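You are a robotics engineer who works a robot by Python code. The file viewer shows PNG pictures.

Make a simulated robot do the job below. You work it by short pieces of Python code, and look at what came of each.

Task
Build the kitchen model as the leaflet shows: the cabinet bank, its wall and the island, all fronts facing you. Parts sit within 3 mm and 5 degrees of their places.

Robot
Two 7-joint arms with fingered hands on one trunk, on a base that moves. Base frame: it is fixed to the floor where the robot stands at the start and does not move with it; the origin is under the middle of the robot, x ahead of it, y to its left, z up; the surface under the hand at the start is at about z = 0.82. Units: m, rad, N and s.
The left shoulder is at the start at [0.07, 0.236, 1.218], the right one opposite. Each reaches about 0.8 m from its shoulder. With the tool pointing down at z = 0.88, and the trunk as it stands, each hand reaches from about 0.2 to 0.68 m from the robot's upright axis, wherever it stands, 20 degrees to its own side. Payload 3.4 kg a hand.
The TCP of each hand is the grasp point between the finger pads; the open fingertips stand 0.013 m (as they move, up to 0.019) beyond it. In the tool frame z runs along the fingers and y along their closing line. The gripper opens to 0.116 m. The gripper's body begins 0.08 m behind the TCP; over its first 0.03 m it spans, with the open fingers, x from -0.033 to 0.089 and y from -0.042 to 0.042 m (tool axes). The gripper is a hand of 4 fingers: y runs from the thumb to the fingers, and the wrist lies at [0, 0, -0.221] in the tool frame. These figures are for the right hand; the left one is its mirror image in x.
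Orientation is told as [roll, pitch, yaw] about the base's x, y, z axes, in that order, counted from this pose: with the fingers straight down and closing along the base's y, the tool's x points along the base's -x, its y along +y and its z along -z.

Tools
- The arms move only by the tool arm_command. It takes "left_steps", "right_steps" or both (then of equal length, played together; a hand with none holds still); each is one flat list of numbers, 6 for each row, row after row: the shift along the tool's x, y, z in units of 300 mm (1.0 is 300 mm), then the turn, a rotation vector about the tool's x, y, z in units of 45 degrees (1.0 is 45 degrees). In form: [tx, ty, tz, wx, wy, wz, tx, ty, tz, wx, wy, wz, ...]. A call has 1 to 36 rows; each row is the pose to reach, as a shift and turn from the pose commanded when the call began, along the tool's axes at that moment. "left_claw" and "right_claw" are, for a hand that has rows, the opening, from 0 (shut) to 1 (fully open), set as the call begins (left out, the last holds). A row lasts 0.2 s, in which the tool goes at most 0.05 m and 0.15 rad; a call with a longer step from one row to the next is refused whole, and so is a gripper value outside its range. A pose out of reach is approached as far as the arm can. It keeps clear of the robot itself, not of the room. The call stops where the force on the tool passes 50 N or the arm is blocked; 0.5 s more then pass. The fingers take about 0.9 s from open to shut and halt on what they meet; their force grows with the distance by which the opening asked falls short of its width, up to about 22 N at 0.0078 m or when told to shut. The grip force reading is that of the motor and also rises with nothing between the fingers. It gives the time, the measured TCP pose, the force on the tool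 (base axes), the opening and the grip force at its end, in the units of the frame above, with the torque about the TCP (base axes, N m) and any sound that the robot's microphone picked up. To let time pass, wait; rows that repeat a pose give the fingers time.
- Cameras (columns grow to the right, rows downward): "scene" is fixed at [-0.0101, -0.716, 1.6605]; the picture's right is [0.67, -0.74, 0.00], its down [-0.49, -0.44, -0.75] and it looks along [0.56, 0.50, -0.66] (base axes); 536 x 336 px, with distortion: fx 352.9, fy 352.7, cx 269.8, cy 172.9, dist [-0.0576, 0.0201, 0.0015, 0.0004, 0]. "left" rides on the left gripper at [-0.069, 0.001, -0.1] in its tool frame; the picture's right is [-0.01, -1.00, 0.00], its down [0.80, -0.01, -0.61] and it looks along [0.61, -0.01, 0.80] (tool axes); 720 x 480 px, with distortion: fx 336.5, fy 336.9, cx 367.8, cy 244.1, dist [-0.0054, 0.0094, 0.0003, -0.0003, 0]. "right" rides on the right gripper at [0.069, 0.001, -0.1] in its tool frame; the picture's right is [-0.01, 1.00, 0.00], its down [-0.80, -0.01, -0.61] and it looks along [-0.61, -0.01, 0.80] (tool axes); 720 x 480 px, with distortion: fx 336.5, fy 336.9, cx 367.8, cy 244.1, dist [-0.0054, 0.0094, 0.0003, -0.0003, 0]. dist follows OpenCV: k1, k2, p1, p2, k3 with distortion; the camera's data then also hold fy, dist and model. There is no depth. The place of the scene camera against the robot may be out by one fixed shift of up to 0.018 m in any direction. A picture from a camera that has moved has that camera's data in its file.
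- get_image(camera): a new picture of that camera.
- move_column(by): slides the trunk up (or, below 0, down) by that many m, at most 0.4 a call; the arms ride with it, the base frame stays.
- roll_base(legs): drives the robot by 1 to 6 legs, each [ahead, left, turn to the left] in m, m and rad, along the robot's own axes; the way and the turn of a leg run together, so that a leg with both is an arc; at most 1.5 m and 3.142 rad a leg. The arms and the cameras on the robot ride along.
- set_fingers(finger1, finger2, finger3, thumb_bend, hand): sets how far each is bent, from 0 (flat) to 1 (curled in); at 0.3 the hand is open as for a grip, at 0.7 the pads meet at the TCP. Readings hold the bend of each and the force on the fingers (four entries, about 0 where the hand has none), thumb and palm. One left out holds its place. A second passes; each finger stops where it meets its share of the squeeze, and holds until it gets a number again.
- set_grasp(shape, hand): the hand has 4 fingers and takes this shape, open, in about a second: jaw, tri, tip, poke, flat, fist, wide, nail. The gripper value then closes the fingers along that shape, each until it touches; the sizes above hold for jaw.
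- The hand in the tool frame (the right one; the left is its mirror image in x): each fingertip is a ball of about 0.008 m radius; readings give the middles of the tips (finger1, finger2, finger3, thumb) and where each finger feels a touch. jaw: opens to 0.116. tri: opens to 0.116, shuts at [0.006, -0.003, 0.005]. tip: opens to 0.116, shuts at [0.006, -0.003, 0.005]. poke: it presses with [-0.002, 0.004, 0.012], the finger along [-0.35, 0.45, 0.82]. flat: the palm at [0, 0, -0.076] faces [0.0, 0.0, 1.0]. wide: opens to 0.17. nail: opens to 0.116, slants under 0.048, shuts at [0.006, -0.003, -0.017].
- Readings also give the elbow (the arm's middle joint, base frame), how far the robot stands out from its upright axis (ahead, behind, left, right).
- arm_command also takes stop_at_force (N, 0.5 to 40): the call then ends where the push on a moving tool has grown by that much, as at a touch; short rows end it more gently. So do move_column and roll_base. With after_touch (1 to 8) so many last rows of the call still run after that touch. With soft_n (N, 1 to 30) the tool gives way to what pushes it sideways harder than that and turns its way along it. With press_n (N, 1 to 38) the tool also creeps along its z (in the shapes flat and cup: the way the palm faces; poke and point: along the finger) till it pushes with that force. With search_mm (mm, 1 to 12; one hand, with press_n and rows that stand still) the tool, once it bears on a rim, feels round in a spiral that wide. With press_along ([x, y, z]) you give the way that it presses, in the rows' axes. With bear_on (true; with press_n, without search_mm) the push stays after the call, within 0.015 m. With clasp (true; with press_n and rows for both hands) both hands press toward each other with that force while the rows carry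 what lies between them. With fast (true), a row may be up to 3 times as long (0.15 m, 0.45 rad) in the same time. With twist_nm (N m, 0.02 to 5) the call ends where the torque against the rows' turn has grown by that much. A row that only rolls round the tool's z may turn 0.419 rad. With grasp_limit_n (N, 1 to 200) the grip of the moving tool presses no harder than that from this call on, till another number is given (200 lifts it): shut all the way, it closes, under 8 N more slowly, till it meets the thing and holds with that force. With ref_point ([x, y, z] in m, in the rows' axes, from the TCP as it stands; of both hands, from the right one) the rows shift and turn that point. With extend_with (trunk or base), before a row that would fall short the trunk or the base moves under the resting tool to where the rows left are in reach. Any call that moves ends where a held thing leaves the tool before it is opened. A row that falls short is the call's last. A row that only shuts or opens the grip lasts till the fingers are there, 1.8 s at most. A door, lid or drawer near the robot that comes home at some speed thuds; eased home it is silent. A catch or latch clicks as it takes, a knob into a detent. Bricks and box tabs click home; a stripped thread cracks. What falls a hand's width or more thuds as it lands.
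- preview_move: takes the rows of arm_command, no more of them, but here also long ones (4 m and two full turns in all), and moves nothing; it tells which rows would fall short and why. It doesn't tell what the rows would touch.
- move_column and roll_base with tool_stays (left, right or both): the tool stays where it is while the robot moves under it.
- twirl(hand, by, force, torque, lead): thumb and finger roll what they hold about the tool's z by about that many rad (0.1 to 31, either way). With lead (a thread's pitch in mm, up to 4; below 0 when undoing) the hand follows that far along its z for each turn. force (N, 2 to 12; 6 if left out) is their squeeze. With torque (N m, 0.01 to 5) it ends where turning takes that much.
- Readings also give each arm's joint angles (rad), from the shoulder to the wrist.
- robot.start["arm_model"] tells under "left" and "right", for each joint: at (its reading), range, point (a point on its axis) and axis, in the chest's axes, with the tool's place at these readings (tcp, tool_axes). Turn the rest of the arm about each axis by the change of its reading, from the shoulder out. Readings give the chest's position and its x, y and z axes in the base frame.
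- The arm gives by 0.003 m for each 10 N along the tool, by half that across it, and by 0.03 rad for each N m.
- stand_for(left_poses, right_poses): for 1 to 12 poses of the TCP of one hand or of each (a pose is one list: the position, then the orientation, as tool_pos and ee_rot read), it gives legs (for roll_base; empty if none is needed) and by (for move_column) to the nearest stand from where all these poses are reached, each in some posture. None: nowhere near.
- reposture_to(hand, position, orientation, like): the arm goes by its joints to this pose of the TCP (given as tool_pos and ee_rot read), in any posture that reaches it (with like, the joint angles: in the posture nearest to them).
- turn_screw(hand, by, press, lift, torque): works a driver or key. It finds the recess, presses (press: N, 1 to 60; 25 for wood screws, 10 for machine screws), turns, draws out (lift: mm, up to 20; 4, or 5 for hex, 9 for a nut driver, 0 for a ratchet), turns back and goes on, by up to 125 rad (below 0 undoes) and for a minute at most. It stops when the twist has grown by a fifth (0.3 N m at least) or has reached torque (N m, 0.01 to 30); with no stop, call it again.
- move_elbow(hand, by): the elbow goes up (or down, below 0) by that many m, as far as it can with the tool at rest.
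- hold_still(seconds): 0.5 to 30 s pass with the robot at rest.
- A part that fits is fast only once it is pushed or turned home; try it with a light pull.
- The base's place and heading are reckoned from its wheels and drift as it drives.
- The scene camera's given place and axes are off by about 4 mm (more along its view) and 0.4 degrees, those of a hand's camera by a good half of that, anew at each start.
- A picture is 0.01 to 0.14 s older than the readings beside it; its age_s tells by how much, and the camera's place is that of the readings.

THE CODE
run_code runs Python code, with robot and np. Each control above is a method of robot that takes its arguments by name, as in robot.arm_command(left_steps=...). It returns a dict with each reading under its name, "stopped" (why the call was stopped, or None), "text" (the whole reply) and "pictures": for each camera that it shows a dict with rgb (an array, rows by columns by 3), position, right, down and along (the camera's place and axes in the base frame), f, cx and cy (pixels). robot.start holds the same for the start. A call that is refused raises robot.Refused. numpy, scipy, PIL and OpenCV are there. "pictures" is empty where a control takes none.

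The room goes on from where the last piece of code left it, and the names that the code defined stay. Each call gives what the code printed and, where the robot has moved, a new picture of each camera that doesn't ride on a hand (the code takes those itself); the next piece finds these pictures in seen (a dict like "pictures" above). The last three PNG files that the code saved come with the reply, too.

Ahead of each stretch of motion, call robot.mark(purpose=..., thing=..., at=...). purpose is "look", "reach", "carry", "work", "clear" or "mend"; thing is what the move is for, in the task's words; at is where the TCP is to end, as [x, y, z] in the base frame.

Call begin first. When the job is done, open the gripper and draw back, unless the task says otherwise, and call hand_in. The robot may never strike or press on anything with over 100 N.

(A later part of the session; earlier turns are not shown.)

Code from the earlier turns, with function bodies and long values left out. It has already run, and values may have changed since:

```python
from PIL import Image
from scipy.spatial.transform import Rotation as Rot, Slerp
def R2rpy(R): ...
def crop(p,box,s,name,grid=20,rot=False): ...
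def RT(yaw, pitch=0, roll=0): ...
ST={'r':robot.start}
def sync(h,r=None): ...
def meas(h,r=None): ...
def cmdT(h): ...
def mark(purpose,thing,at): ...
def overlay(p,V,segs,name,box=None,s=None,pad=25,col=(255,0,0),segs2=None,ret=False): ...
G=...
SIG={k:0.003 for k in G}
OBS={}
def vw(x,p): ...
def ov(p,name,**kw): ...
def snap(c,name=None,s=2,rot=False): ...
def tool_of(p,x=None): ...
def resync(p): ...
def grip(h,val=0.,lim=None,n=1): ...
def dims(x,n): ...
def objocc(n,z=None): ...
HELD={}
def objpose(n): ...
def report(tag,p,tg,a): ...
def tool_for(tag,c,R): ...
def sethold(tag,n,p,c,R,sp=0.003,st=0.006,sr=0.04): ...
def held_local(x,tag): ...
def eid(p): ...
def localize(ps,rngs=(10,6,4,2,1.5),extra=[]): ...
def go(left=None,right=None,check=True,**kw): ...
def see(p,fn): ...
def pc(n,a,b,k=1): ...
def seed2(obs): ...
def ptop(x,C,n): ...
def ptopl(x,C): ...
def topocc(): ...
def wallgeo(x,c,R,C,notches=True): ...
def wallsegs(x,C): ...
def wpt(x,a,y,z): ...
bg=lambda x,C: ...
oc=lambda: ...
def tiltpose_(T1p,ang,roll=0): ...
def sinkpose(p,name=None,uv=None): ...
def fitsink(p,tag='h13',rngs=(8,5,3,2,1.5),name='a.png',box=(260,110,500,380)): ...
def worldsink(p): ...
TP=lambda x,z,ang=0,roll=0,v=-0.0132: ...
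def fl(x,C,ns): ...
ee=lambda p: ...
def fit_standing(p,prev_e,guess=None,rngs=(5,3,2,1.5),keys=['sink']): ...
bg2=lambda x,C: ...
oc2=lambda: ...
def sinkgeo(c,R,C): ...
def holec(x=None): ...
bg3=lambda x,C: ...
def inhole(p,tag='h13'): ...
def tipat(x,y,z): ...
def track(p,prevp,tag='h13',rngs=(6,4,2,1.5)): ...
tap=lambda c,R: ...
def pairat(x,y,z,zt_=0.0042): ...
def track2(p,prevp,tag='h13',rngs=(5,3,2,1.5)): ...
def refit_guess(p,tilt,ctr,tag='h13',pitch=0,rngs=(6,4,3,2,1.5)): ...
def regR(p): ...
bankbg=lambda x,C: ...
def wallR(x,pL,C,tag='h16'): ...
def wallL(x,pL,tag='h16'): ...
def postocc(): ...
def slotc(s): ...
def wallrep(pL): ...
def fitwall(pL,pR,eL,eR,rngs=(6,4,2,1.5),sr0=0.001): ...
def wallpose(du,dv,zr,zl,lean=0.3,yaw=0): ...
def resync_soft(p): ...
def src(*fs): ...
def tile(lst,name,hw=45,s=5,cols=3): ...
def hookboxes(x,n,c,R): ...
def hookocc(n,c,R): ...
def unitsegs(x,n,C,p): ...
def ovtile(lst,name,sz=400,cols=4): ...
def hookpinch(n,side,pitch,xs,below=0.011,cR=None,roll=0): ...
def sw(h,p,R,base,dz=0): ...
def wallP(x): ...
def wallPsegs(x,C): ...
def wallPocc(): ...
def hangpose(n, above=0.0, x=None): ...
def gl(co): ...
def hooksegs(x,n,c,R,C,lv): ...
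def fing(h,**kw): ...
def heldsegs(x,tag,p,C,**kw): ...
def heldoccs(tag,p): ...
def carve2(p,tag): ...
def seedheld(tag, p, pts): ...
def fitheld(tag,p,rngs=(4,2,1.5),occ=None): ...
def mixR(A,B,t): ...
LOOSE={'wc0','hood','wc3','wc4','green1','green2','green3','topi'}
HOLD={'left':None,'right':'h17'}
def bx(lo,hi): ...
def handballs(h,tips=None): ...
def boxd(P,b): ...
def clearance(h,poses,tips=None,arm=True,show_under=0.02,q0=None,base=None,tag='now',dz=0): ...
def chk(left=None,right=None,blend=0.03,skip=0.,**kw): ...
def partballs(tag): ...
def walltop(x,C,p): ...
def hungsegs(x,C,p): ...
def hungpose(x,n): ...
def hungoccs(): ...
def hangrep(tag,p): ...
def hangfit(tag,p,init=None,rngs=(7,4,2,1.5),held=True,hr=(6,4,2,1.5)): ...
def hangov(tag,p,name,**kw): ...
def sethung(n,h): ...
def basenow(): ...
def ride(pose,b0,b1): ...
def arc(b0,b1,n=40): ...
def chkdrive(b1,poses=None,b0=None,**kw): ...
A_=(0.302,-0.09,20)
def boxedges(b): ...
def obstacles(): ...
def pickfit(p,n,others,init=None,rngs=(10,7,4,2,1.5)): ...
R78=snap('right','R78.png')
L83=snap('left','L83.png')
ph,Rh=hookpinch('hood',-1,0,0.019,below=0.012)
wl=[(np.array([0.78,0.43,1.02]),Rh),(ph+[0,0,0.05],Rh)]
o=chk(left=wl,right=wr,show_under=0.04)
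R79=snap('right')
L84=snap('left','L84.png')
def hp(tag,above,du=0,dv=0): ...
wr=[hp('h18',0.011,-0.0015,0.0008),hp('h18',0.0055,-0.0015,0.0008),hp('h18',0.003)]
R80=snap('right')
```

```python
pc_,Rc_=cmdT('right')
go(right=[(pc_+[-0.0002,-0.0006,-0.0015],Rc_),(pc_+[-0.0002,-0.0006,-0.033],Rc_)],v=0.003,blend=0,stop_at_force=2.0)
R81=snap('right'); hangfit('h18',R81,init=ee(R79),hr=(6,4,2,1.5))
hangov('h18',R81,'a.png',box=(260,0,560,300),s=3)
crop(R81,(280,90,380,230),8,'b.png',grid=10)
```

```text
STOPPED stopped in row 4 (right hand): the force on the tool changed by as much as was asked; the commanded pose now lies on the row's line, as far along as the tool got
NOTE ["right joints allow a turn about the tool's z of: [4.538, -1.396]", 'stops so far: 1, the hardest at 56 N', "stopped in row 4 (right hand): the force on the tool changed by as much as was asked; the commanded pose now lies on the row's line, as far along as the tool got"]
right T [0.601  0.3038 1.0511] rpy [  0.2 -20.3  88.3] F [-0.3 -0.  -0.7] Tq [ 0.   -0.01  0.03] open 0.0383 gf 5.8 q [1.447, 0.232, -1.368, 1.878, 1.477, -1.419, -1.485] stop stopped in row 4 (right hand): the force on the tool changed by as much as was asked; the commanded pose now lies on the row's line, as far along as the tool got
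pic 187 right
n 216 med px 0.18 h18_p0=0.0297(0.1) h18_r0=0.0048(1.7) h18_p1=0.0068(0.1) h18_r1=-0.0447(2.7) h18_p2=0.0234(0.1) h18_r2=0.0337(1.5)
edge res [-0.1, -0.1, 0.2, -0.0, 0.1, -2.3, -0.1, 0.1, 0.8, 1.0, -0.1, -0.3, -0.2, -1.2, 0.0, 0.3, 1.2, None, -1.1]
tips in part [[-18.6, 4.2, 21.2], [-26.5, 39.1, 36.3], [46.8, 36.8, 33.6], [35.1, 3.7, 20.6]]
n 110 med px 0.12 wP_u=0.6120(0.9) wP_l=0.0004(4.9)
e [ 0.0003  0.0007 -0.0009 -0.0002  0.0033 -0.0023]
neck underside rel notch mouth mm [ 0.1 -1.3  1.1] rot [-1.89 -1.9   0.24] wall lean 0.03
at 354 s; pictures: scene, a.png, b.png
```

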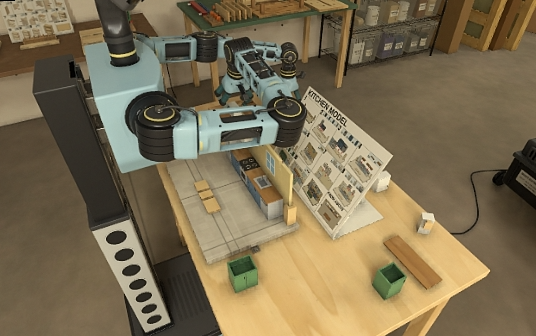

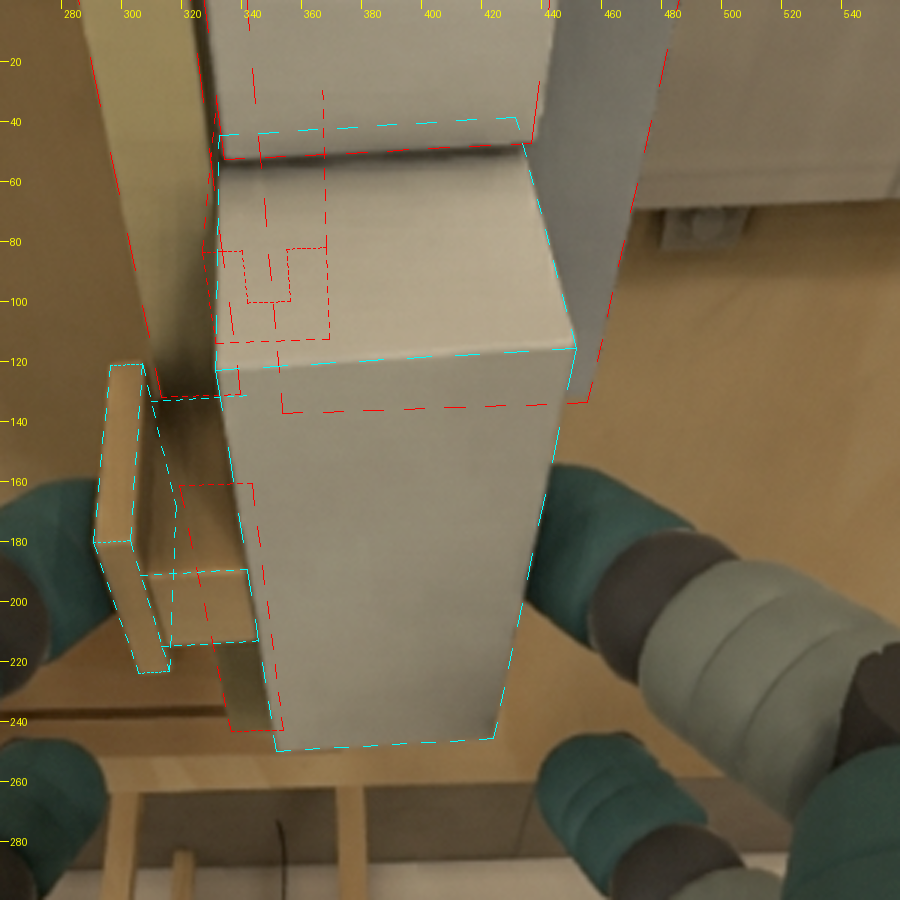

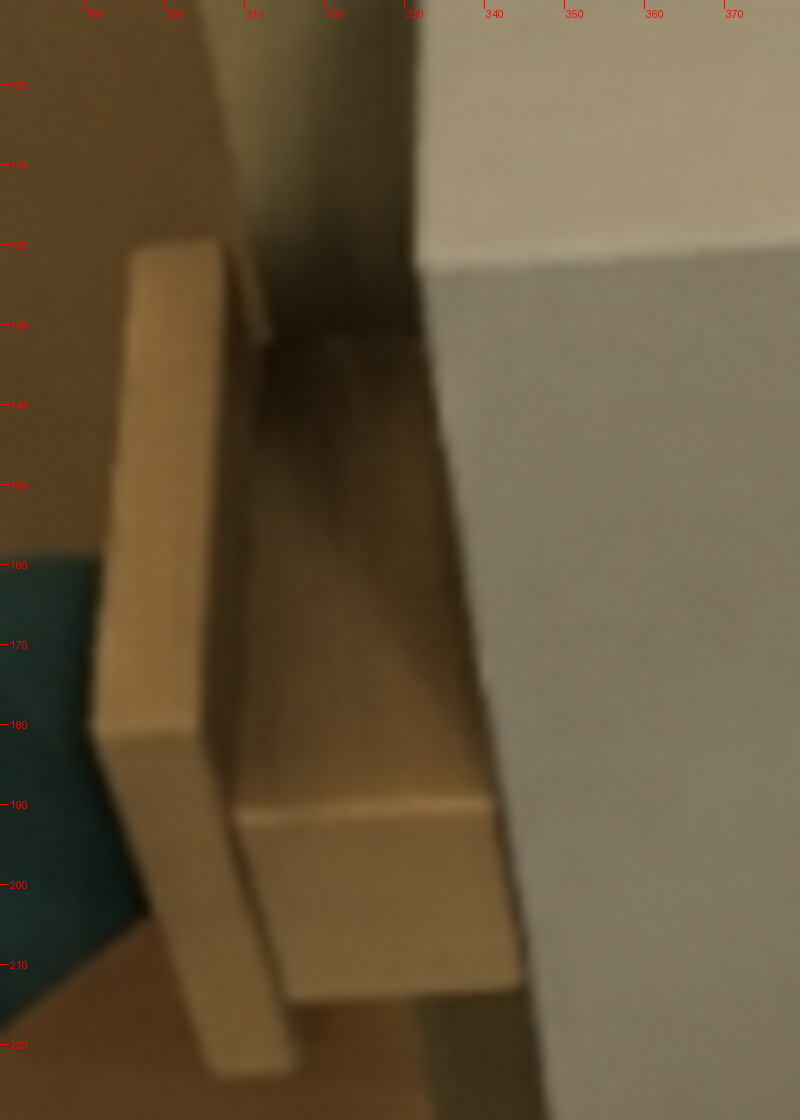

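```python
resync(R81)
wr=[hp('h18',0.0025,-0.0003,-0.0003),hp('h18',-0.030,-0.0003,-0.0003)]
go(right=wr,v=0.003,w=0.03,blend=0,stop_at_force=2.0)
R82=snap('right'); hangfit('h18',R82,init=ee(R81),hr=(6,4,2,1.5))
hangov('h18',R82,'a.png',box=(260,0,560,300),s=3)
crop(R82,(280,90,380,230),8,'b.png',grid=10)
```

```text
tool by camera [0.6011 0.3026 1.054 ] [  0.27 -20.31  87.95]
STOPPED stopped in row 5 (right hand): the force on the tool changed by as much as was asked; the commanded pose now lies on the row's line, as far along as the tool got
NOTE ["right joints allow a turn about the tool's z of: [4.538, -1.396]", 'stops so far: 1, the hardest at 56 N', "stopped in row 5 (right hand): the force on the tool changed by as much as was asked; the commanded pose now lies on the row's line, as far along as the tool got"]
right T [0.5997 0.3059 1.051 ] rpy [  2.5 -22.1  87.5] F [-0.5  0.2  0.3] Tq [ 0.03 -0.01  0.  ] open 0.0383 gf 5.3 q [1.421, 0.25, -1.351, 1.873, 1.497, -1.398, -1.506] stop stopped in row 5 (right hand): the force on the tool changed by as much as was asked; the commanded pose now lies on the row's line, as far along as the tool got
pic 188 right
n 228 med px 0.26 h18_p0=0.0287(0.1) h18_r0=0.0098(2.9) h18_p1=0.0068(0.1) h18_r1=-0.0504(2.8) h18_p2=0.0239(0.1) h18_r2=0.0365(1.7)
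edge res [0.1, -2.4, 0.1, 0.0, 0.1, -2.2, -2.3, 2.1, 2.2, 0.2, -0.2, -2.7, -0.1, 0.2, 0.9, -0.2, None, None, -0.4]
tips in part [[-18.6, 3.3, 21.3], [-26.3, 38.3, 36.3], [47.0, 35.7, 33.2], [35.1, 2.6, 20.4]]
n 68 med px 0.22 wP_u=0.6115(0.9) wP_l=-0.0113(5.0)
e [-0.0002 -0.0009  0.0013 -0.0012  0.0023 -0.0016]
neck underside rel notch mouth mm [ 0.6  4.1 -3.4] rot [0.22 0.54 0.56] wall lean -0.64
at 355 s; pictures: scene, a.png, b.png
```

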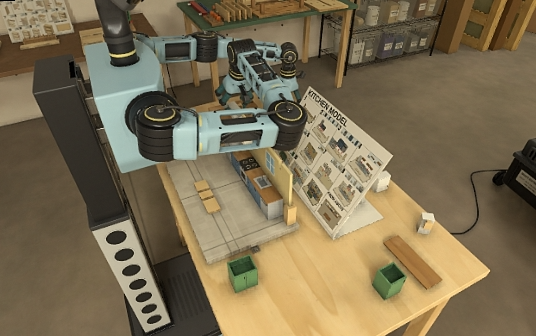

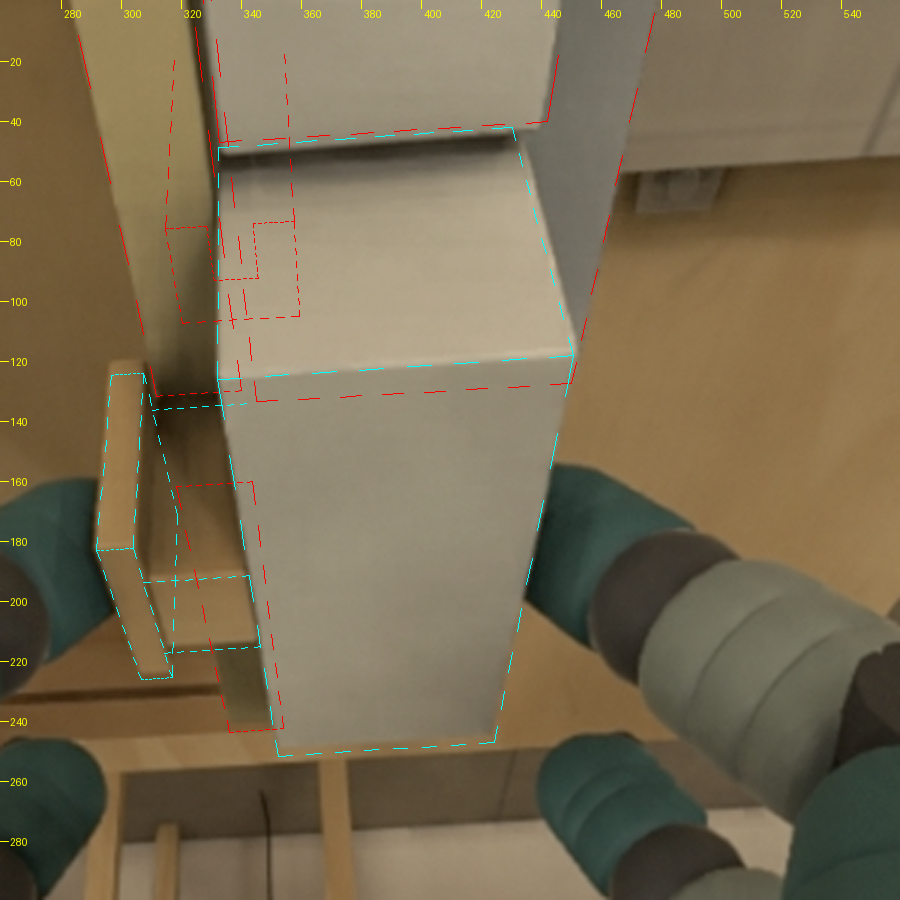

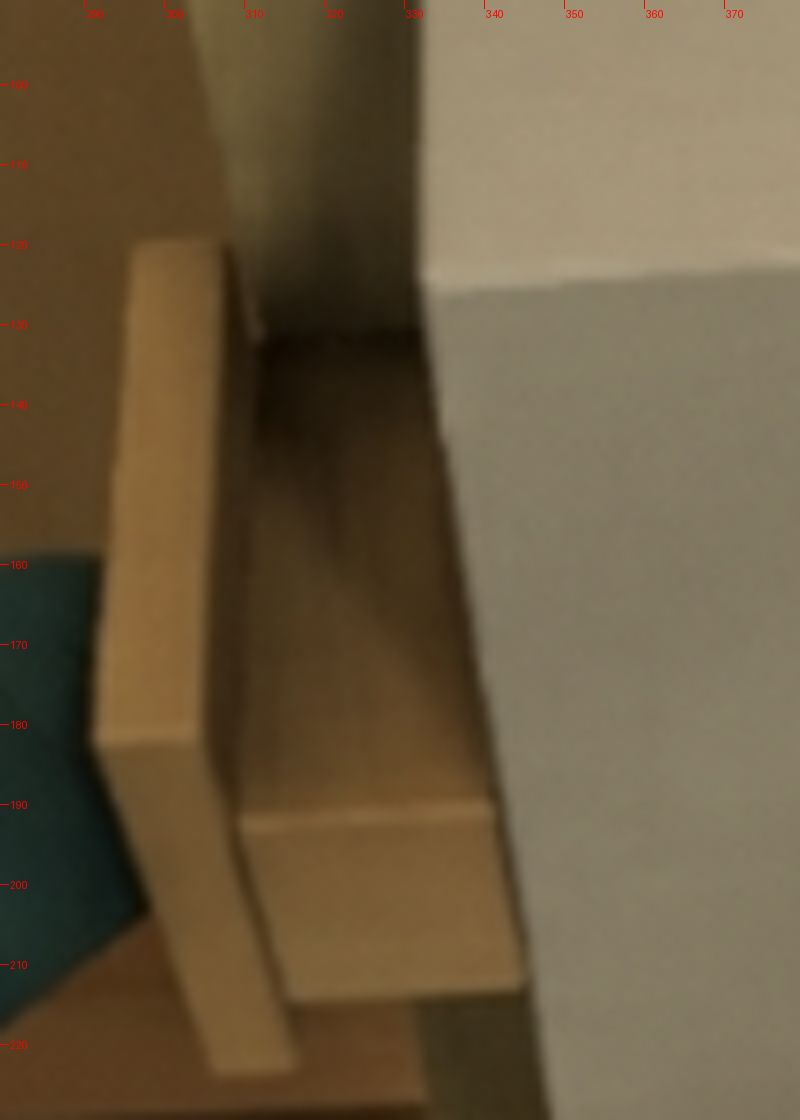

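```python
def gethold(tag): return {k:G[k] for k in G if k.startswith(tag+'_')}
def clonehold(tag,new):
    HELD[new]=HELD[tag]
    for k in list(G):
        if k.startswith(tag+'_'): G[new+k[len(tag):]]=G[k]; SIG[new+k[len(tag):]]=SIG[k]
d_,w_,h_=dims(G,'wc0'); xb=d_/2+G['hk_nd']+G['hk_pt']; pw=G['hk_pw']/2
def pts0(a,b,c,d,e,f): return [([d_/2,-w_/2,h_],a),([-d_/2,-w_/2,h_],b),([xb,-pw,h_],c),([xb,-pw,h_-G['hk_ph']],d),([xb,pw,h_],e),([-d_/2,w_/2,h_],f)]
for nm,p_,pt in (('ha',R80,pts0((332,115),(451,111),(290,174),(298,116.5),(304,220),(423,246.5))),('hb',R81,pts0((331.5,123),(451.5,116),(291,181),(296,120.5),(305.5,224),(424,245.5))),('hc',R82,pts0((332.5,126),(451.5,118.5),(291,182.5),(296,120),(305.5,224),(424,244)))):
    clonehold('h18',nm); seedheld(nm,p_,pt); fitheld(nm,p_,rngs=(1.5,1.5))
    for i in range(6): G[eid(p_)+str(i)]=ee(R79)[i]
    hangrep(nm,p_)
tile([(R80,(325,125),22),(R81,(325,131),22),(R82,(325,131),22)],'a.png',hw=45,s=5)
im=np.array(Image.open('a.png')).astype(float); Image.fromarray(np.clip(255*(im/160)**0.6,0,255).astype(np.uint8)).save('a.png')
V=vw(G,R82); overlay(R82,V,walltop(G,V['position'],R82)+hungsegs(G,V['position'],R82),'b.png',box=(260,0,560,300),s=3,segs2=heldsegs(G,'hc',R82,V['position']))
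```

```text
seed res [-0.5 -0.2  0.5  0.1 -0.2 -0.   0.2  0.7  0.2 -0.2 -0.3 -0.3]
n 310 med px 0.18 ha_p0=0.0296(0.1) ha_r0=0.0352(1.4) ha_p1=0.0074(0.1) ha_r1=-0.0181(2.2) ha_p2=0.0241(0.1) ha_r2=0.0232(1.4)
edge res [-0.0, -0.1, 0.1, -0.1, 0.1, 2.2, -0.0, 0.3, -1.0, 1.1, 0.1, -0.0, -0.1, -0.7, -0.0, 0.7, 1.1, None, -1.0]
tips in part [[-18.7, 4.3, 21.2], [-27.3, 39.5, 35.0], [46.1, 38.0, 34.2], [35.1, 4.3, 21.9]]
neck underside rel notch mouth mm [1.8 0.1 4. ] rot [-0.15  0.22 -0.26] wall lean -0.64
seed res [-0.1 -0.   0.3  0.  -0.5 -0.2  0.2  0.6  0.1 -0.2 -0.1 -0.3]
n 305 med px 0.21 hb_p0=0.0297(0.1) hb_r0=0.0057(1.4) hb_p1=0.0069(0.1) hb_r1=-0.0443(2.3) hb_p2=0.0235(0.1) hb_r2=0.0344(1.5)
edge res [-0.0, -0.1, 0.2, -0.1, 0.2, -2.2, -0.2, 0.0, 0.8, 1.0, 0.1, -0.3, -0.1, -1.3, 0.2, -0.7, 1.3, None, -1.0]
tips in part [[-18.6, 4.2, 21.2], [-26.5, 39.1, 36.3], [46.8, 36.7, 33.6], [35.1, 3.6, 20.6]]
neck underside rel notch mouth mm [ 2.6 -2.   0. ] rot [-1.86 -1.19  0.43] wall lean -0.64
seed res [-0.6 -0.2  0.7  0.2 -0.1 -0.4 -0.1  1.   0.4 -0.3 -0.4 -0.2]
n 300 med px 0.17 hc_p0=0.0301(0.1) hc_r0=-0.0155(1.4) hc_p1=0.0069(0.1) hc_r1=-0.0432(2.2) hc_p2=0.0232(0.1) hc_r2=0.0323(1.4)
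edge res [0.0, -0.1, 0.1, -0.1, 0.1, -2.4, -0.1, 0.1, 0.6, 1.3, 0.0, -0.4, -0.1, -1.4, 0.1, 0.2, 1.2, None, -1.0]
tips in part [[-18.6, 4.2, 21.2], [-26.5, 38.8, 37.0], [46.8, 36.6, 34.4], [35.2, 3.7, 20.7]]
neck underside rel notch mouth mm [-0.1  1.1 -1.9] rot [-1.19  0.98  0.43] wall lean -0.64
at 355 s; pictures: a.png, b.png
```

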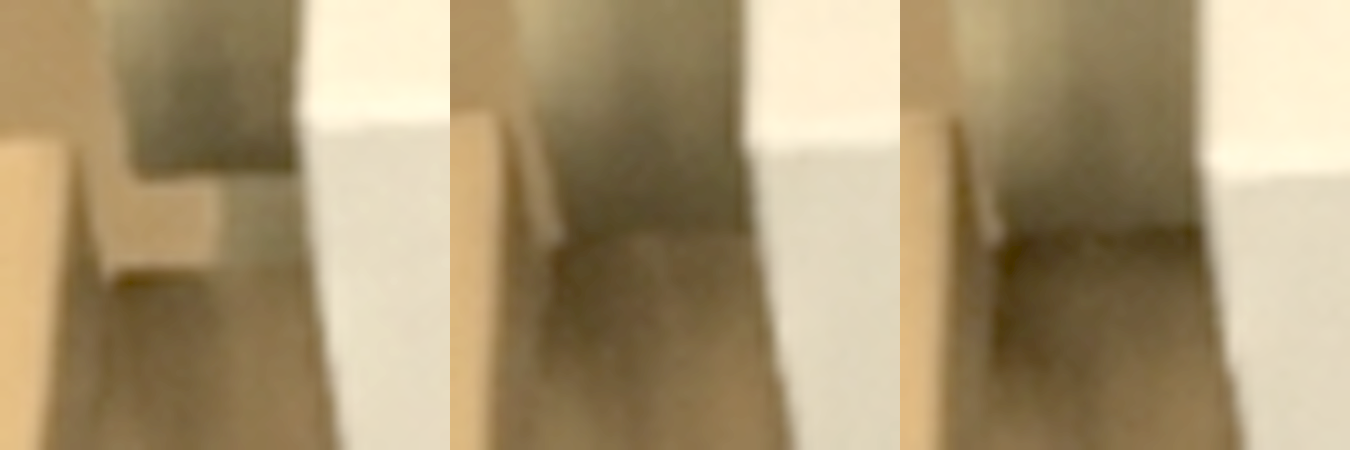

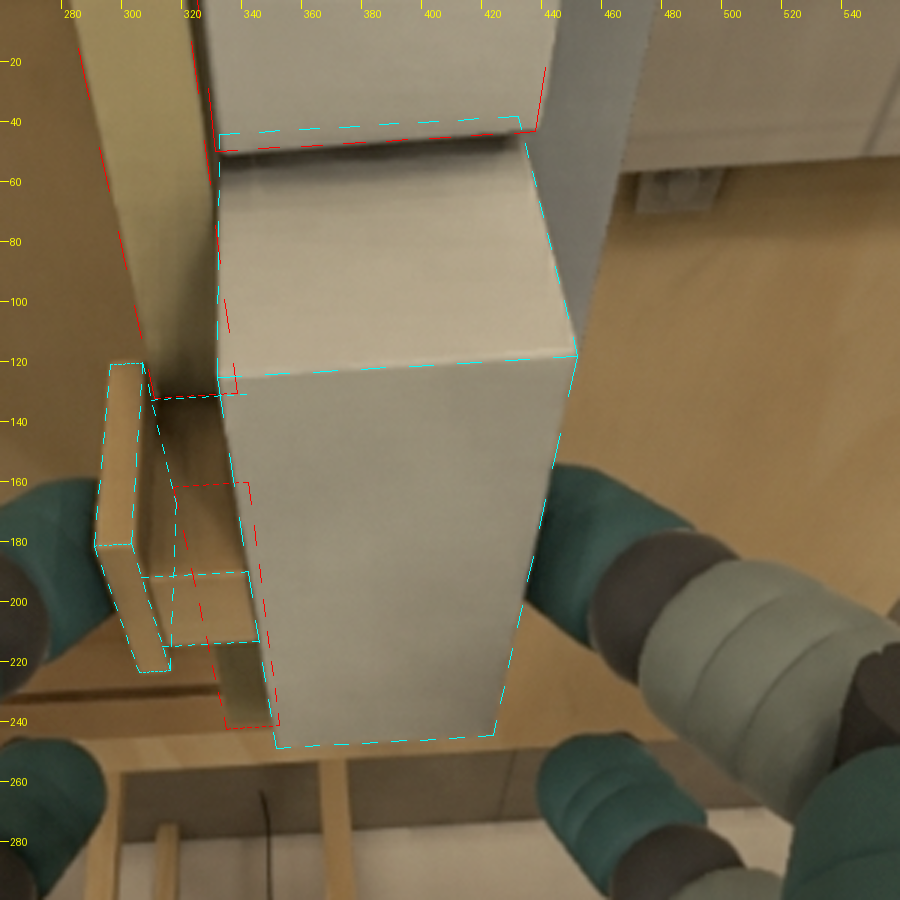

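```python
for k,v in gethold('hc').items(): G['h18'+k[2:]]=v
pc_,Rc_=cmdT('right'); print(pc_,meas('right')[0])
go(right=[(pc_+[0,-0.0008,-0.002],Rc_),(pc_+[0,-0.0008,-0.028],Rc_)],v=0.003,blend=0,stop_at_force=3.0)
R83=snap('right'); hangfit('h18',R83,init=ee(R79),hr=(4,2,1.5),rngs=(4,2,1.5))
hangov('h18',R83,'a.png',box=(260,0,560,300),s=3)
crop(R83,(280,90,380,230),8,'b.png',grid=10)
```

```text
[0.5997 0.3059 1.051 ] [0.5997 0.3059 1.051 ]
STOPPED stopped in row 11 (right hand): the force on the tool changed by as much as was asked; the commanded pose now lies on the row's line, as far along as the tool got
NOTE ["right joints allow a turn about the tool's z of: [4.712, -1.396]", 'stops so far: 1, the hardest at 56 N', "stopped in row 11 (right hand): the force on the tool changed by as much as was asked; the commanded pose now lies on the row's line, as far along as the tool got"]
right T [0.601  0.3046 1.0272] rpy [  2.5 -22.1  87.5] F [ 0.5  0.4 -0.3] Tq [ 0.02 -0.   -0.03] open 0.0384 gf 5.2 q [1.379, 0.26, -1.389, 1.88, 1.447, -1.361, -1.515] stop stopped in row 11 (right hand): the force on the tool changed by as much as was asked; the commanded pose now lies on the row's line, as far along as the tool got
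pic 189 right
n 178 med px 0.15 h18_p0=0.0291(0.1) h18_r0=0.0146(2.0) h18_p1=0.0065(0.1) h18_r1=-0.0655(4.2) h18_p2=0.0225(0.2) h18_r2=0.0284(2.9)
edge res [0.1, 0.0, 0.1, -0.0, 2.2, None, None, -1.1, 1.5, None, -0.1, -0.3, -0.1, -1.1, -0.0, None, None, None, 1.8]
tips in part [[-18.6, 4.1, 20.5], [-26.4, 39.1, 35.4], [46.9, 37.1, 31.2], [35.1, 3.8, 18.8]]
n 83 med px 0.17 wP_u=0.6117(0.9) wP_l=-0.0079(5.1)
e [-0.0002 -0.0014 -0.0003 -0.0003  0.0023 -0.0016]
neck underside rel notch mouth mm [  1.    0.2 -24.7] rot [ 0.62 -0.49  0.03] wall lean -0.45
at 358 s; pictures: scene, a.png, b.png
```

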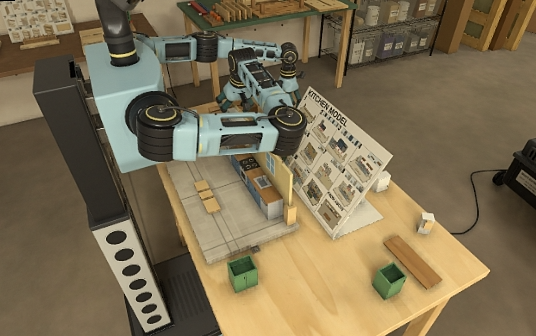

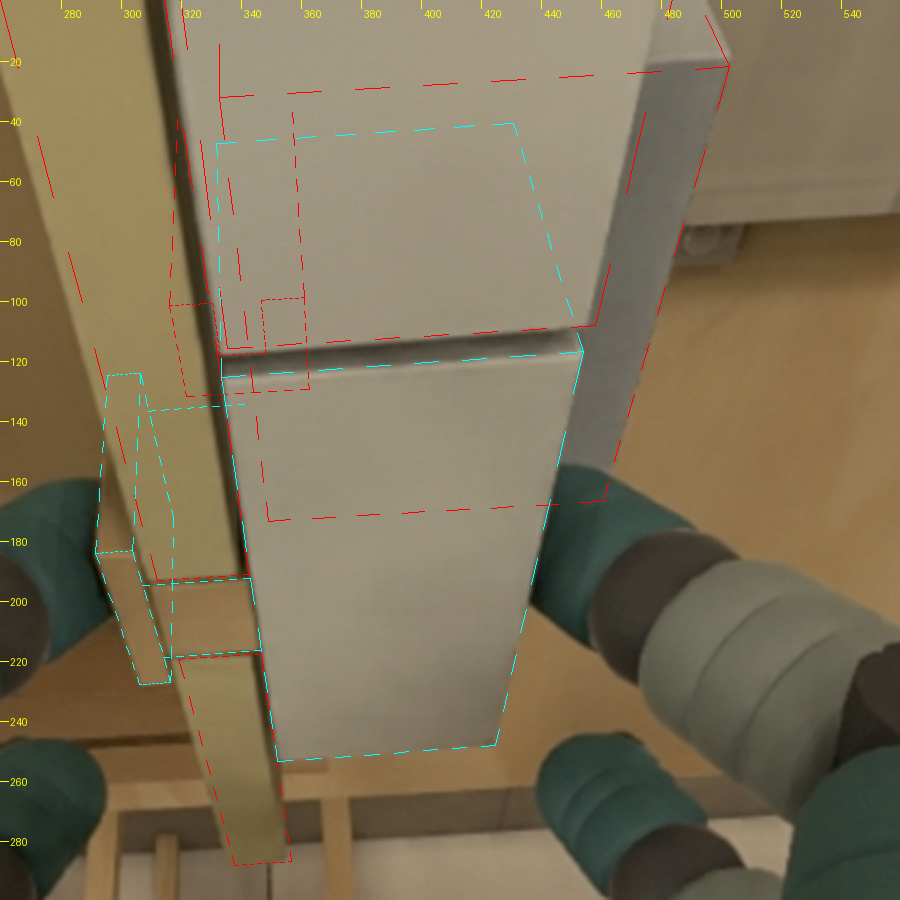

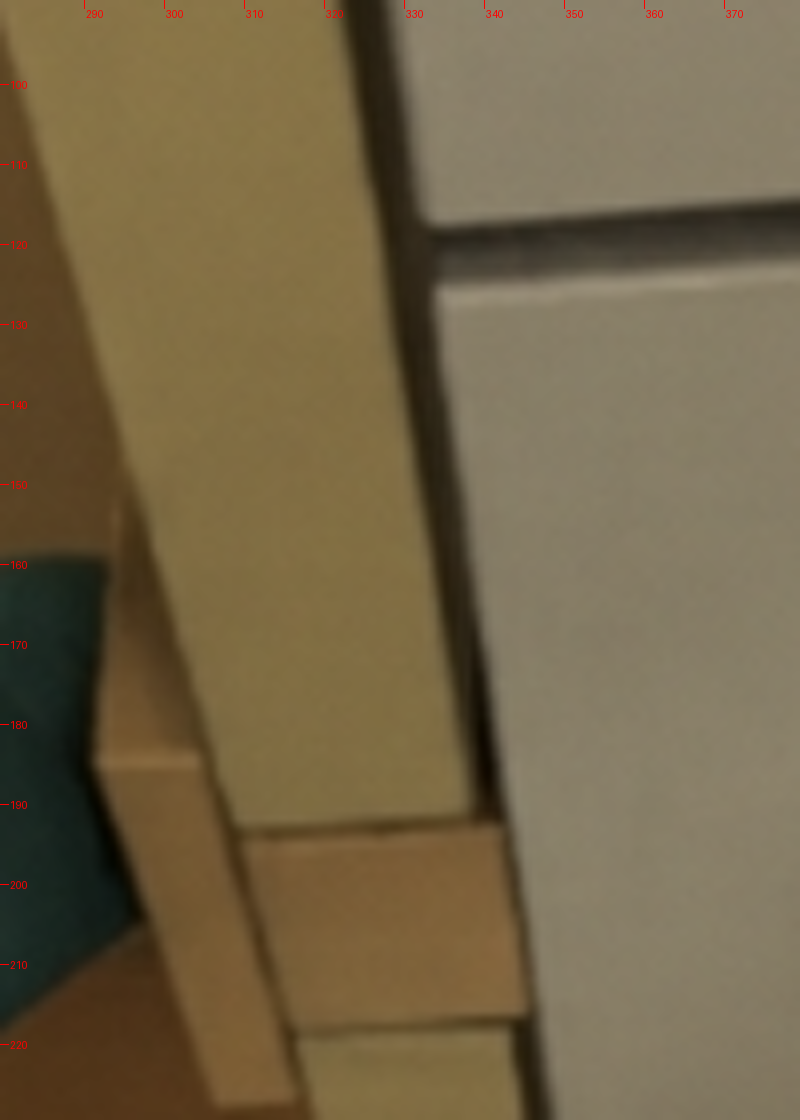

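```python
pickfit(L84,'hood',['green3']); resync(L84)
ph,Rh=hookpinch('hood',-1,0,-0.019,below=0.012)
p3,R3_=hookpinch('wc3',1,0,0.019,below=0.012); print(p3,np.degrees(R2rpy(R3_)))
after=(np.array([0.95,-0.29,1.09]),R3_); before=ride(after,A_,basenow()); print(before[0])
mark('clear','short two-door wall cabinet',before[0])
grip('right',0.58); sethung('wc0','right')
pc_,Rc_=cmdT('right')
wr=[(pc_+[0,-0.015,0.075],Rc_),(np.array([0.62,-0.02,1.12]),RT(25)),before]
wl=[(ph+[0,0,0.035],Rh),(ph,Rh)]
o=chk(right=wr,skip=0.04,blend=0.04); o2=chk(left=wl); chkdrive(A_,{'right':before})
assert min(v[0] for v in list(o['right'].values())+list(o2['left'].values())+[(99,)])>4
mark('reach','hood',ph)
go(left=wl,right=wr,v=0.045,w=0.145,blend=0.04,hold=1)
L85=snap('left'); pickfit(L85,'hood',['green3'],init=ee(L84),rngs=(8,5,3,2,1.5))
t_,Rt_=tool_of(L85); print('tool minus wanted',((t_-ph)*1000).round(1),np.degrees(Rot.from_matrix(Rh.T@Rt_).as_rotvec()).round(2))
ov(L85,'a.png',box=(200,0,550,330),s=3)
```

```text
n 522 med px 0.36
e [0.0014, 0.0004, -0.0007, 0.0018, 0.0013, -0.0046]
tool by camera [0.869  0.4204 0.9089] [ 0.05  0.14 11.78]
[ 0.9734 -0.2874  0.8743] [  0.       0.     -37.3109]
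[ 0.7833 -0.2102  1.09  ]
right T [0.6007 0.3046 1.0276] rpy [  2.5 -22.1  87.5] F [ 0.5 -0.1 -0.1] Tq [-0.04 -0.01 -0.02] open 0.0703 gf 0.0 q [1.379, 0.262, -1.389, 1.881, 1.449, -1.361, -1.515] stop None
tips [[0.0187, 0.042, 0.0051], [-0.019, 0.0442, 0.0051], [-0.019, -0.0446, 0.0048], [0.0178, -0.0422, 0.005]] ff [0.1, 0.1, 0.0, 0.1, 0.0, 0.0]
right clearance mm {'wc0': (18.1, 'f1', 0.0), 'wc0hook': (19.4, 'f4', 0.0)}
left clearance mm {'hoodhook': (9.8, 'f1', 0.91), 'hood': (10.0, 'f4', 0.82)}
left clearance mm {'green3': (20.1, 'f1', 0.0), 'hood': (29.8, 'f2', 0.33), 'hoodhook': (30.1, 'f1', 0.31), 'leaflet': (31.5, 'f3', 1.0)}
right clearance mm {'leaflet': (7.4, 'f1', 0.26)}
!! off by left 0.0054
NOTE ["left joints allow a turn about the tool's z of: [2.094, -3.84]", "right joints allow a turn about the tool's z of: [3.316, -2.618]", 'stops so far: 1, the hardest at 56 N']
left T [0.8271 0.4207 0.8559] rpy [ 0.3  0.  11.8] F [0.4 0.5 0.1] Tq [-0.01 -0.03 -0.03] open 0.0631 gf 0.1 q [1.272, 0.489, -1.555, 0.981, -1.728, 1.319, -0.853] stop None
right T [ 0.7828 -0.2101  1.0902] rpy [ -0.1   0.1 -57.2] F [ 0.5 -0.4 -1.2] Tq [ 0.   -0.01  0.02] open 0.0684 gf 0.1 q [1.543, 0.988, -1.258, 1.237, 1.461, -1.836, -0.339] stop None
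pic 190 left
n 365 med px 0.53
e [0.0036, -0.0004, -0.0003, -0.0009, 0.0051, -0.0054]
tool minus wanted [-0.6  2.  -0.5] [-0.23 -0.08  0.47]
at 364 s; pictures: scene, a.png
```

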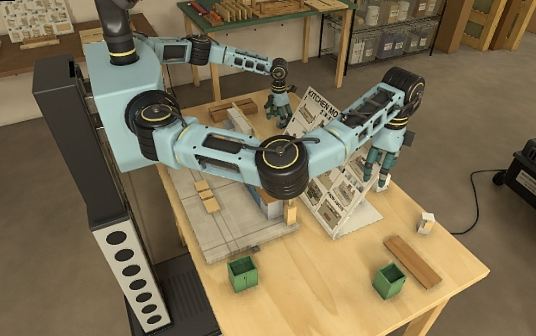

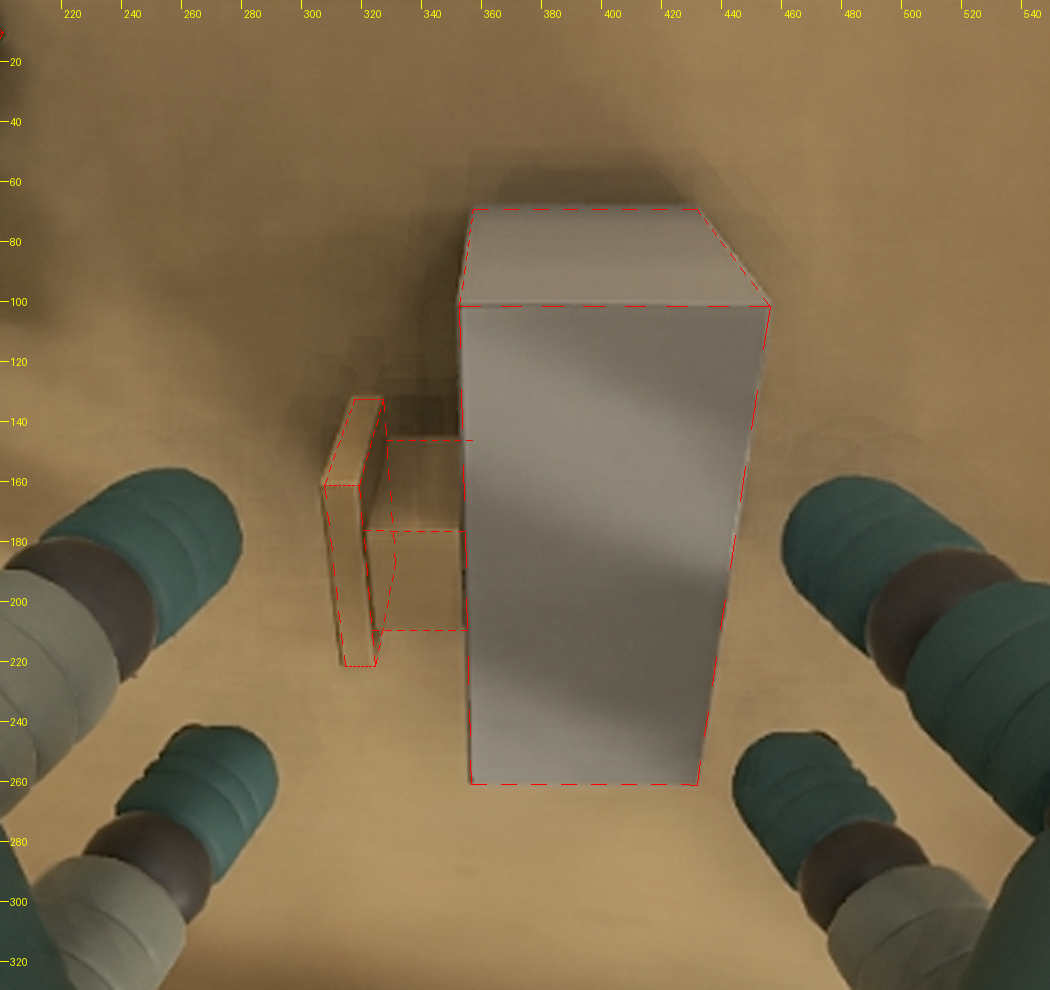

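```python
def hookgrip(h,n,tag,pprev,val=0.33,lim=24):
    grip(h,val,lim); b=ST['r'][h+'_bend']
    fing(h,finger1=b[0]+0.03,thumb_bend=b[3]+0.02,finger2=0.5,finger3=0.5)
    p=snap(h); see(p,lambda x,C:[])
    t0,_=tool_of(pprev)
    for i in range(6): G[eid(p)+str(i)]=ee(pprev)[i]
    sethold(tag,n,p,*objpose(n)); fitheld(tag,p,rngs=(8,5,3,2,1.5)); report(tag,p,objpose(n)[0],G[n+'_a'])
    HOLD[h]=tag; LOOSE.discard(n); ov(p,'a.png',box=(200,0,550,330),s=3); return p
resync(L85)
go(left=[(ph,Rh)],v=0.005,left_claw=0.47,quiet=True)
L86=hookgrip('left','hood','h19',L85)
```

```text
tool by camera [0.8302 0.4188 0.8566] [ 0.23 -0.07 11.52]
NOTE ["left joints allow a turn about the tool's z of: [2.094, -3.84]", 'stops so far: 1, the hardest at 56 N']
left T [0.8312 0.4182 0.8559] rpy [ 0.2 -0.1 12.4] F [-0.   0.1 -0.2] Tq [-0.04 -0.01  0.03] open 0.0386 gf 0.0 q [1.274, 0.475, -1.553, 0.965, -1.726, 1.323, -0.848] stop None
tips [[-0.0186, 0.028, 0.005], [0.0187, 0.0265, 0.0048], [0.0186, -0.0263, 0.0055], [-0.0194, -0.0279, 0.0049]] ff [0.6, 0.1, 0.1, 0.0, 0.6, 0.0]
['left_touch: [[-0.0192, 0.0216, 0.0059], -, -, [-0.019, -0.0204, 0.0038]]']
left T [0.8313 0.4182 0.8559] rpy [ 0.3 -0.1 12.4] F [-0.6 -0.2  0.1] Tq [0.02 0.01 0.03] open 0.0381 gf 6.8 q [1.274, 0.475, -1.555, 0.965, -1.728, 1.323, -0.848] stop None
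bend [0.58, 0.5, 0.5, 0.56] tips [[-0.0199, 0.0246, 0.0047], [0.0192, 0.0369, 0.0048], [0.0193, -0.0371, 0.005], [-0.018, -0.0278, 0.0035]] ff [6.6, 0.1, 0.1, 0.0, 6.6, 0.0]
pic 191 left
n 141 med px 0.24 h19_p0=-0.0184(0.1) h19_r0=-0.0057(2.4) h19_p1=-0.0045(0.1) h19_r1=0.0042(3.9) h19_p2=0.0355(0.2) h19_r2=-0.0346(2.8)
edge res [-1.4, -0.0, None, 0.1, 0.1, 0.4, None, -0.1, 0.5, 0.1, -0.9, None, 0.0, None, -2.7, 0.1, None, None, -0.2]
tips in part [[28.8, -0.6, 31.1], [39.8, 38.9, 31.2], [-34.2, 36.4, 30.4], [-23.6, -0.5, 31.8]]
part bottom [0.8518 0.4142 0.8207] minus target [ 1.   0.3 -0.2] rot [-0.33  0.23 -1.98]
at 368 s; pictures: scene, a.png
```

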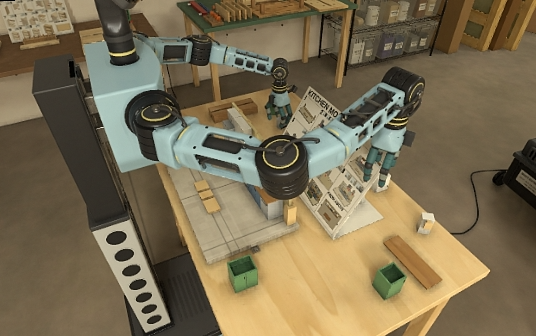

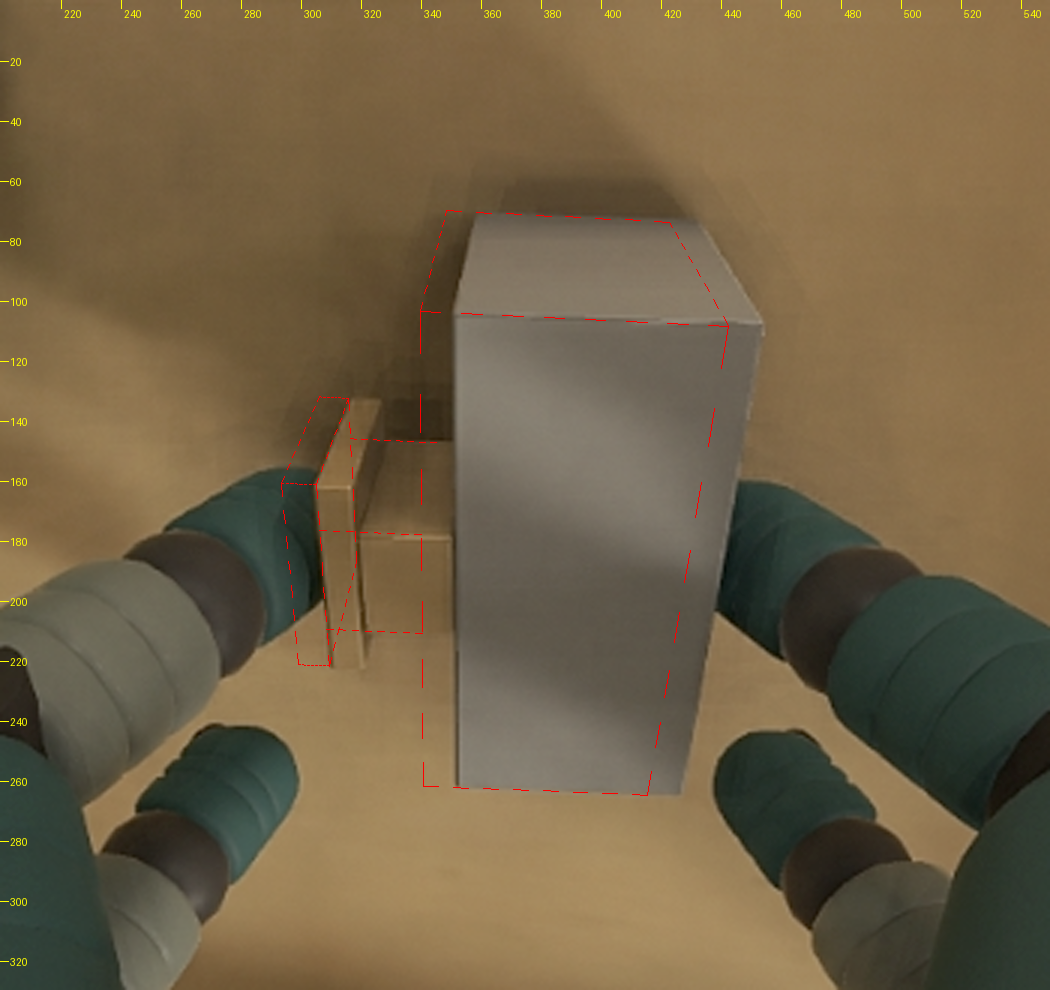

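```python
def centrehold(tag,p):
    h=p['cam']; f=np.array(p['st'][h+'_fingertips']); mid=(f[0]+f[3])/2; l,Rl=held_local(G,tag); n=HELD[tag][0]
    q=Rl.T@(mid-l); l2=l+Rl[:,0]*(q[0]-(G['hk_nd']+G['hk_pt'])/2-0.0008)
    for i in range(3): G[f'{tag}_p{i}']=l2[i]
centrehold('h19',L86); fitheld('h19',L86,rngs=(6,4,2,1.5)); ov(L86,'a.png',box=(200,0,550,330),s=3)
resync(L86); p_,Rq=cmdT('left')
pT,RTg=hp('h19',0.027)
wl=[(p_+[0,0,0.06],Rq),(np.array([0.77,0.38,1.07]),mixR(Rq,RTg,0.25)),(np.array([0.67,0.25,1.125]),mixR(Rq,RTg,0.7)),(pT+[0,0,0.025],RTg),(pT,RTg)]
o=chk(left=wl,blend=0.04,skip=0.03,show_under=0.04)
```

```text
n 242 med px 0.17 h19_p0=-0.0185(0.1) h19_r0=-0.0058(1.3) h19_p1=-0.0088(0.1) h19_r1=0.0176(2.9) h19_p2=0.0352(0.1) h19_r2=-0.0150(2.1)
edge res [-0.1, -0.0, -0.0, -0.0, 0.4, -0.1, 0.0, 0.4, -1.3, 0.7, 0.5, -0.3, -0.0, -0.4, 0.5, 1.4, 0.7, None, -0.2]
tips in part [[32.7, -1.0, 31.2], [44.4, 38.3, 31.6], [-29.6, 37.3, 29.7], [-19.7, 0.1, 31.3]]
tool by camera [0.8328 0.4146 0.8562] [ 0.25 -0.12 12.02]
left clearance mm {'wall': (7.6, 'part', 1.0), 'wc1': (9.0, 'part', 1.0), 'table': (17.6, 'part', 0.0), 'green3': (27.8, 'f1', 0.0), 'wc1hook': (33.2, 'part', 1.0)}
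at 368 s; pictures: a.png
```

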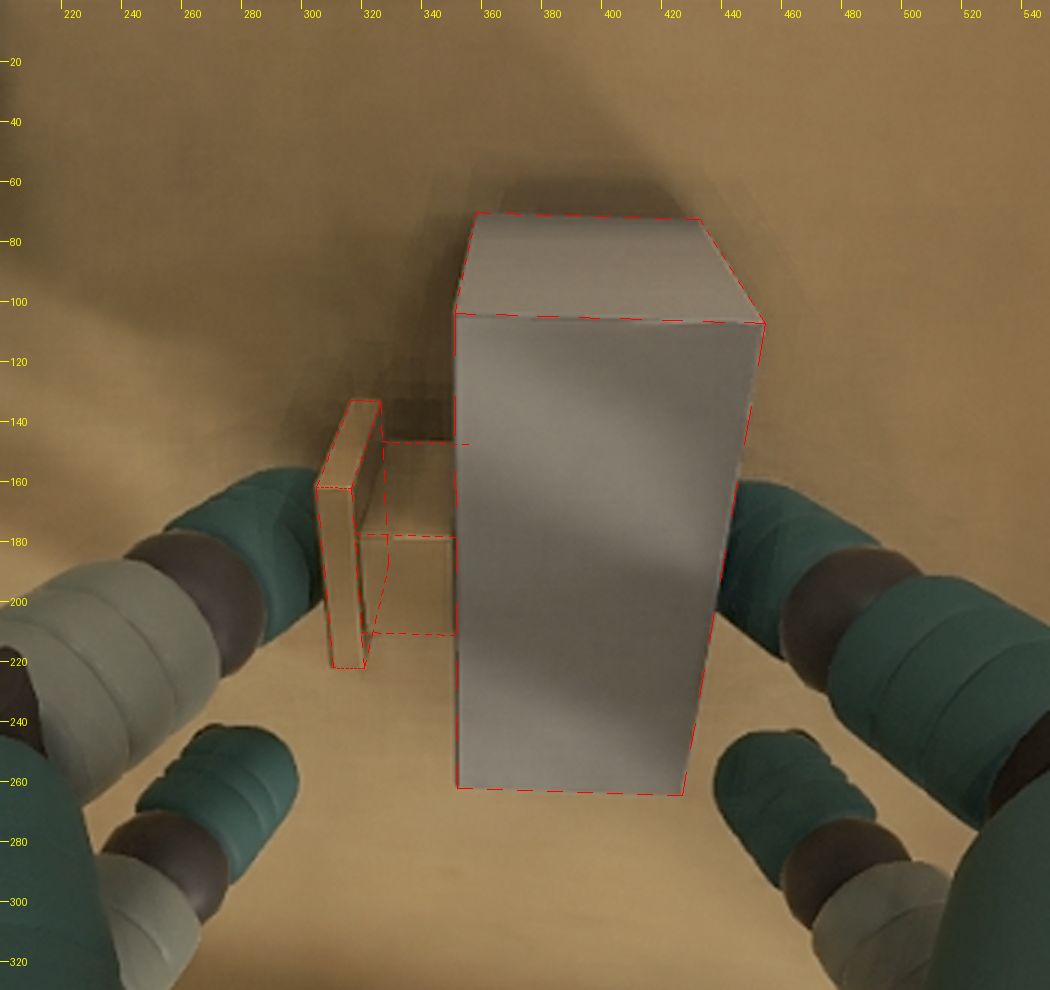

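```python
mark('carry','hood',hp('h19',-0.025)[0])
pr_,Rr_=cmdT('right')
go(left=wl,right=[(pr_+[0,-0.01,0.03],Rr_)],v=0.042,w=0.13,blend=0.04,hold=1)
L87=snap('left'); hangfit('h19',L87,init=[0]*6,hr=(6,4,2,1.5)); hangov('h19',L87,'a.png',box=(240,0,600,380),s=3)
```

```text
NOTE ["left joints allow a turn about the tool's z of: [1.396, -4.538]", "right joints allow a turn about the tool's z of: [3.316, -2.618]", 'stops so far: 1, the hardest at 56 N']
left T [0.5982 0.1658 1.074 ] rpy [  1.7  -0.1 -88.8] F [-0.3  0.4 -0.5] Tq [ 0.01 -0.01 -0.01] open 0.0381 gf 6.4 q [1.658, 0.232, -1.44, 1.871, -1.477, 1.689, -1.475] stop None
right T [ 0.7812 -0.2213  1.1191] rpy [  0.    0.2 -57.1] F [-0.5 -0.6  0.7] Tq [ 0.04 -0.01  0.03] open 0.0684 gf 0.1 q [1.632, 0.969, -1.279, 1.171, 1.468, -1.899, -0.38] stop None
pic 192 left
n 261 med px 0.29 h19_p0=-0.0180(0.1) h19_r0=0.0063(2.3) h19_p1=-0.0086(0.1) h19_r1=0.0181(2.9) h19_p2=0.0356(0.1) h19_r2=-0.0320(2.0)
edge res [-0.1, -0.1, -0.1, -0.2, 0.2, -0.3, 0.2, 0.4, 0.4, 0.0, 0.9, -0.1, -0.3, -1.3, 0.3, 0.9, 0.1, None, -0.4]
tips in part [[32.6, -0.6, 31.6], [43.6, 38.9, 31.5], [-30.3, 36.6, 29.6], [-19.9, -0.4, 31.6]]
n 582 med px 0.24 wP_u=0.6119(0.9) wP_l=-0.0055(4.7)
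e [ 0.0024 -0.0008 -0.0006  0.0064  0.0039 -0.0048]
neck underside rel notch mouth mm [-3.4  1.4 28.2] rot [ 0.71 -0.04 -0.83] wall lean -0.31
at 372 s; pictures: scene, a.png
```

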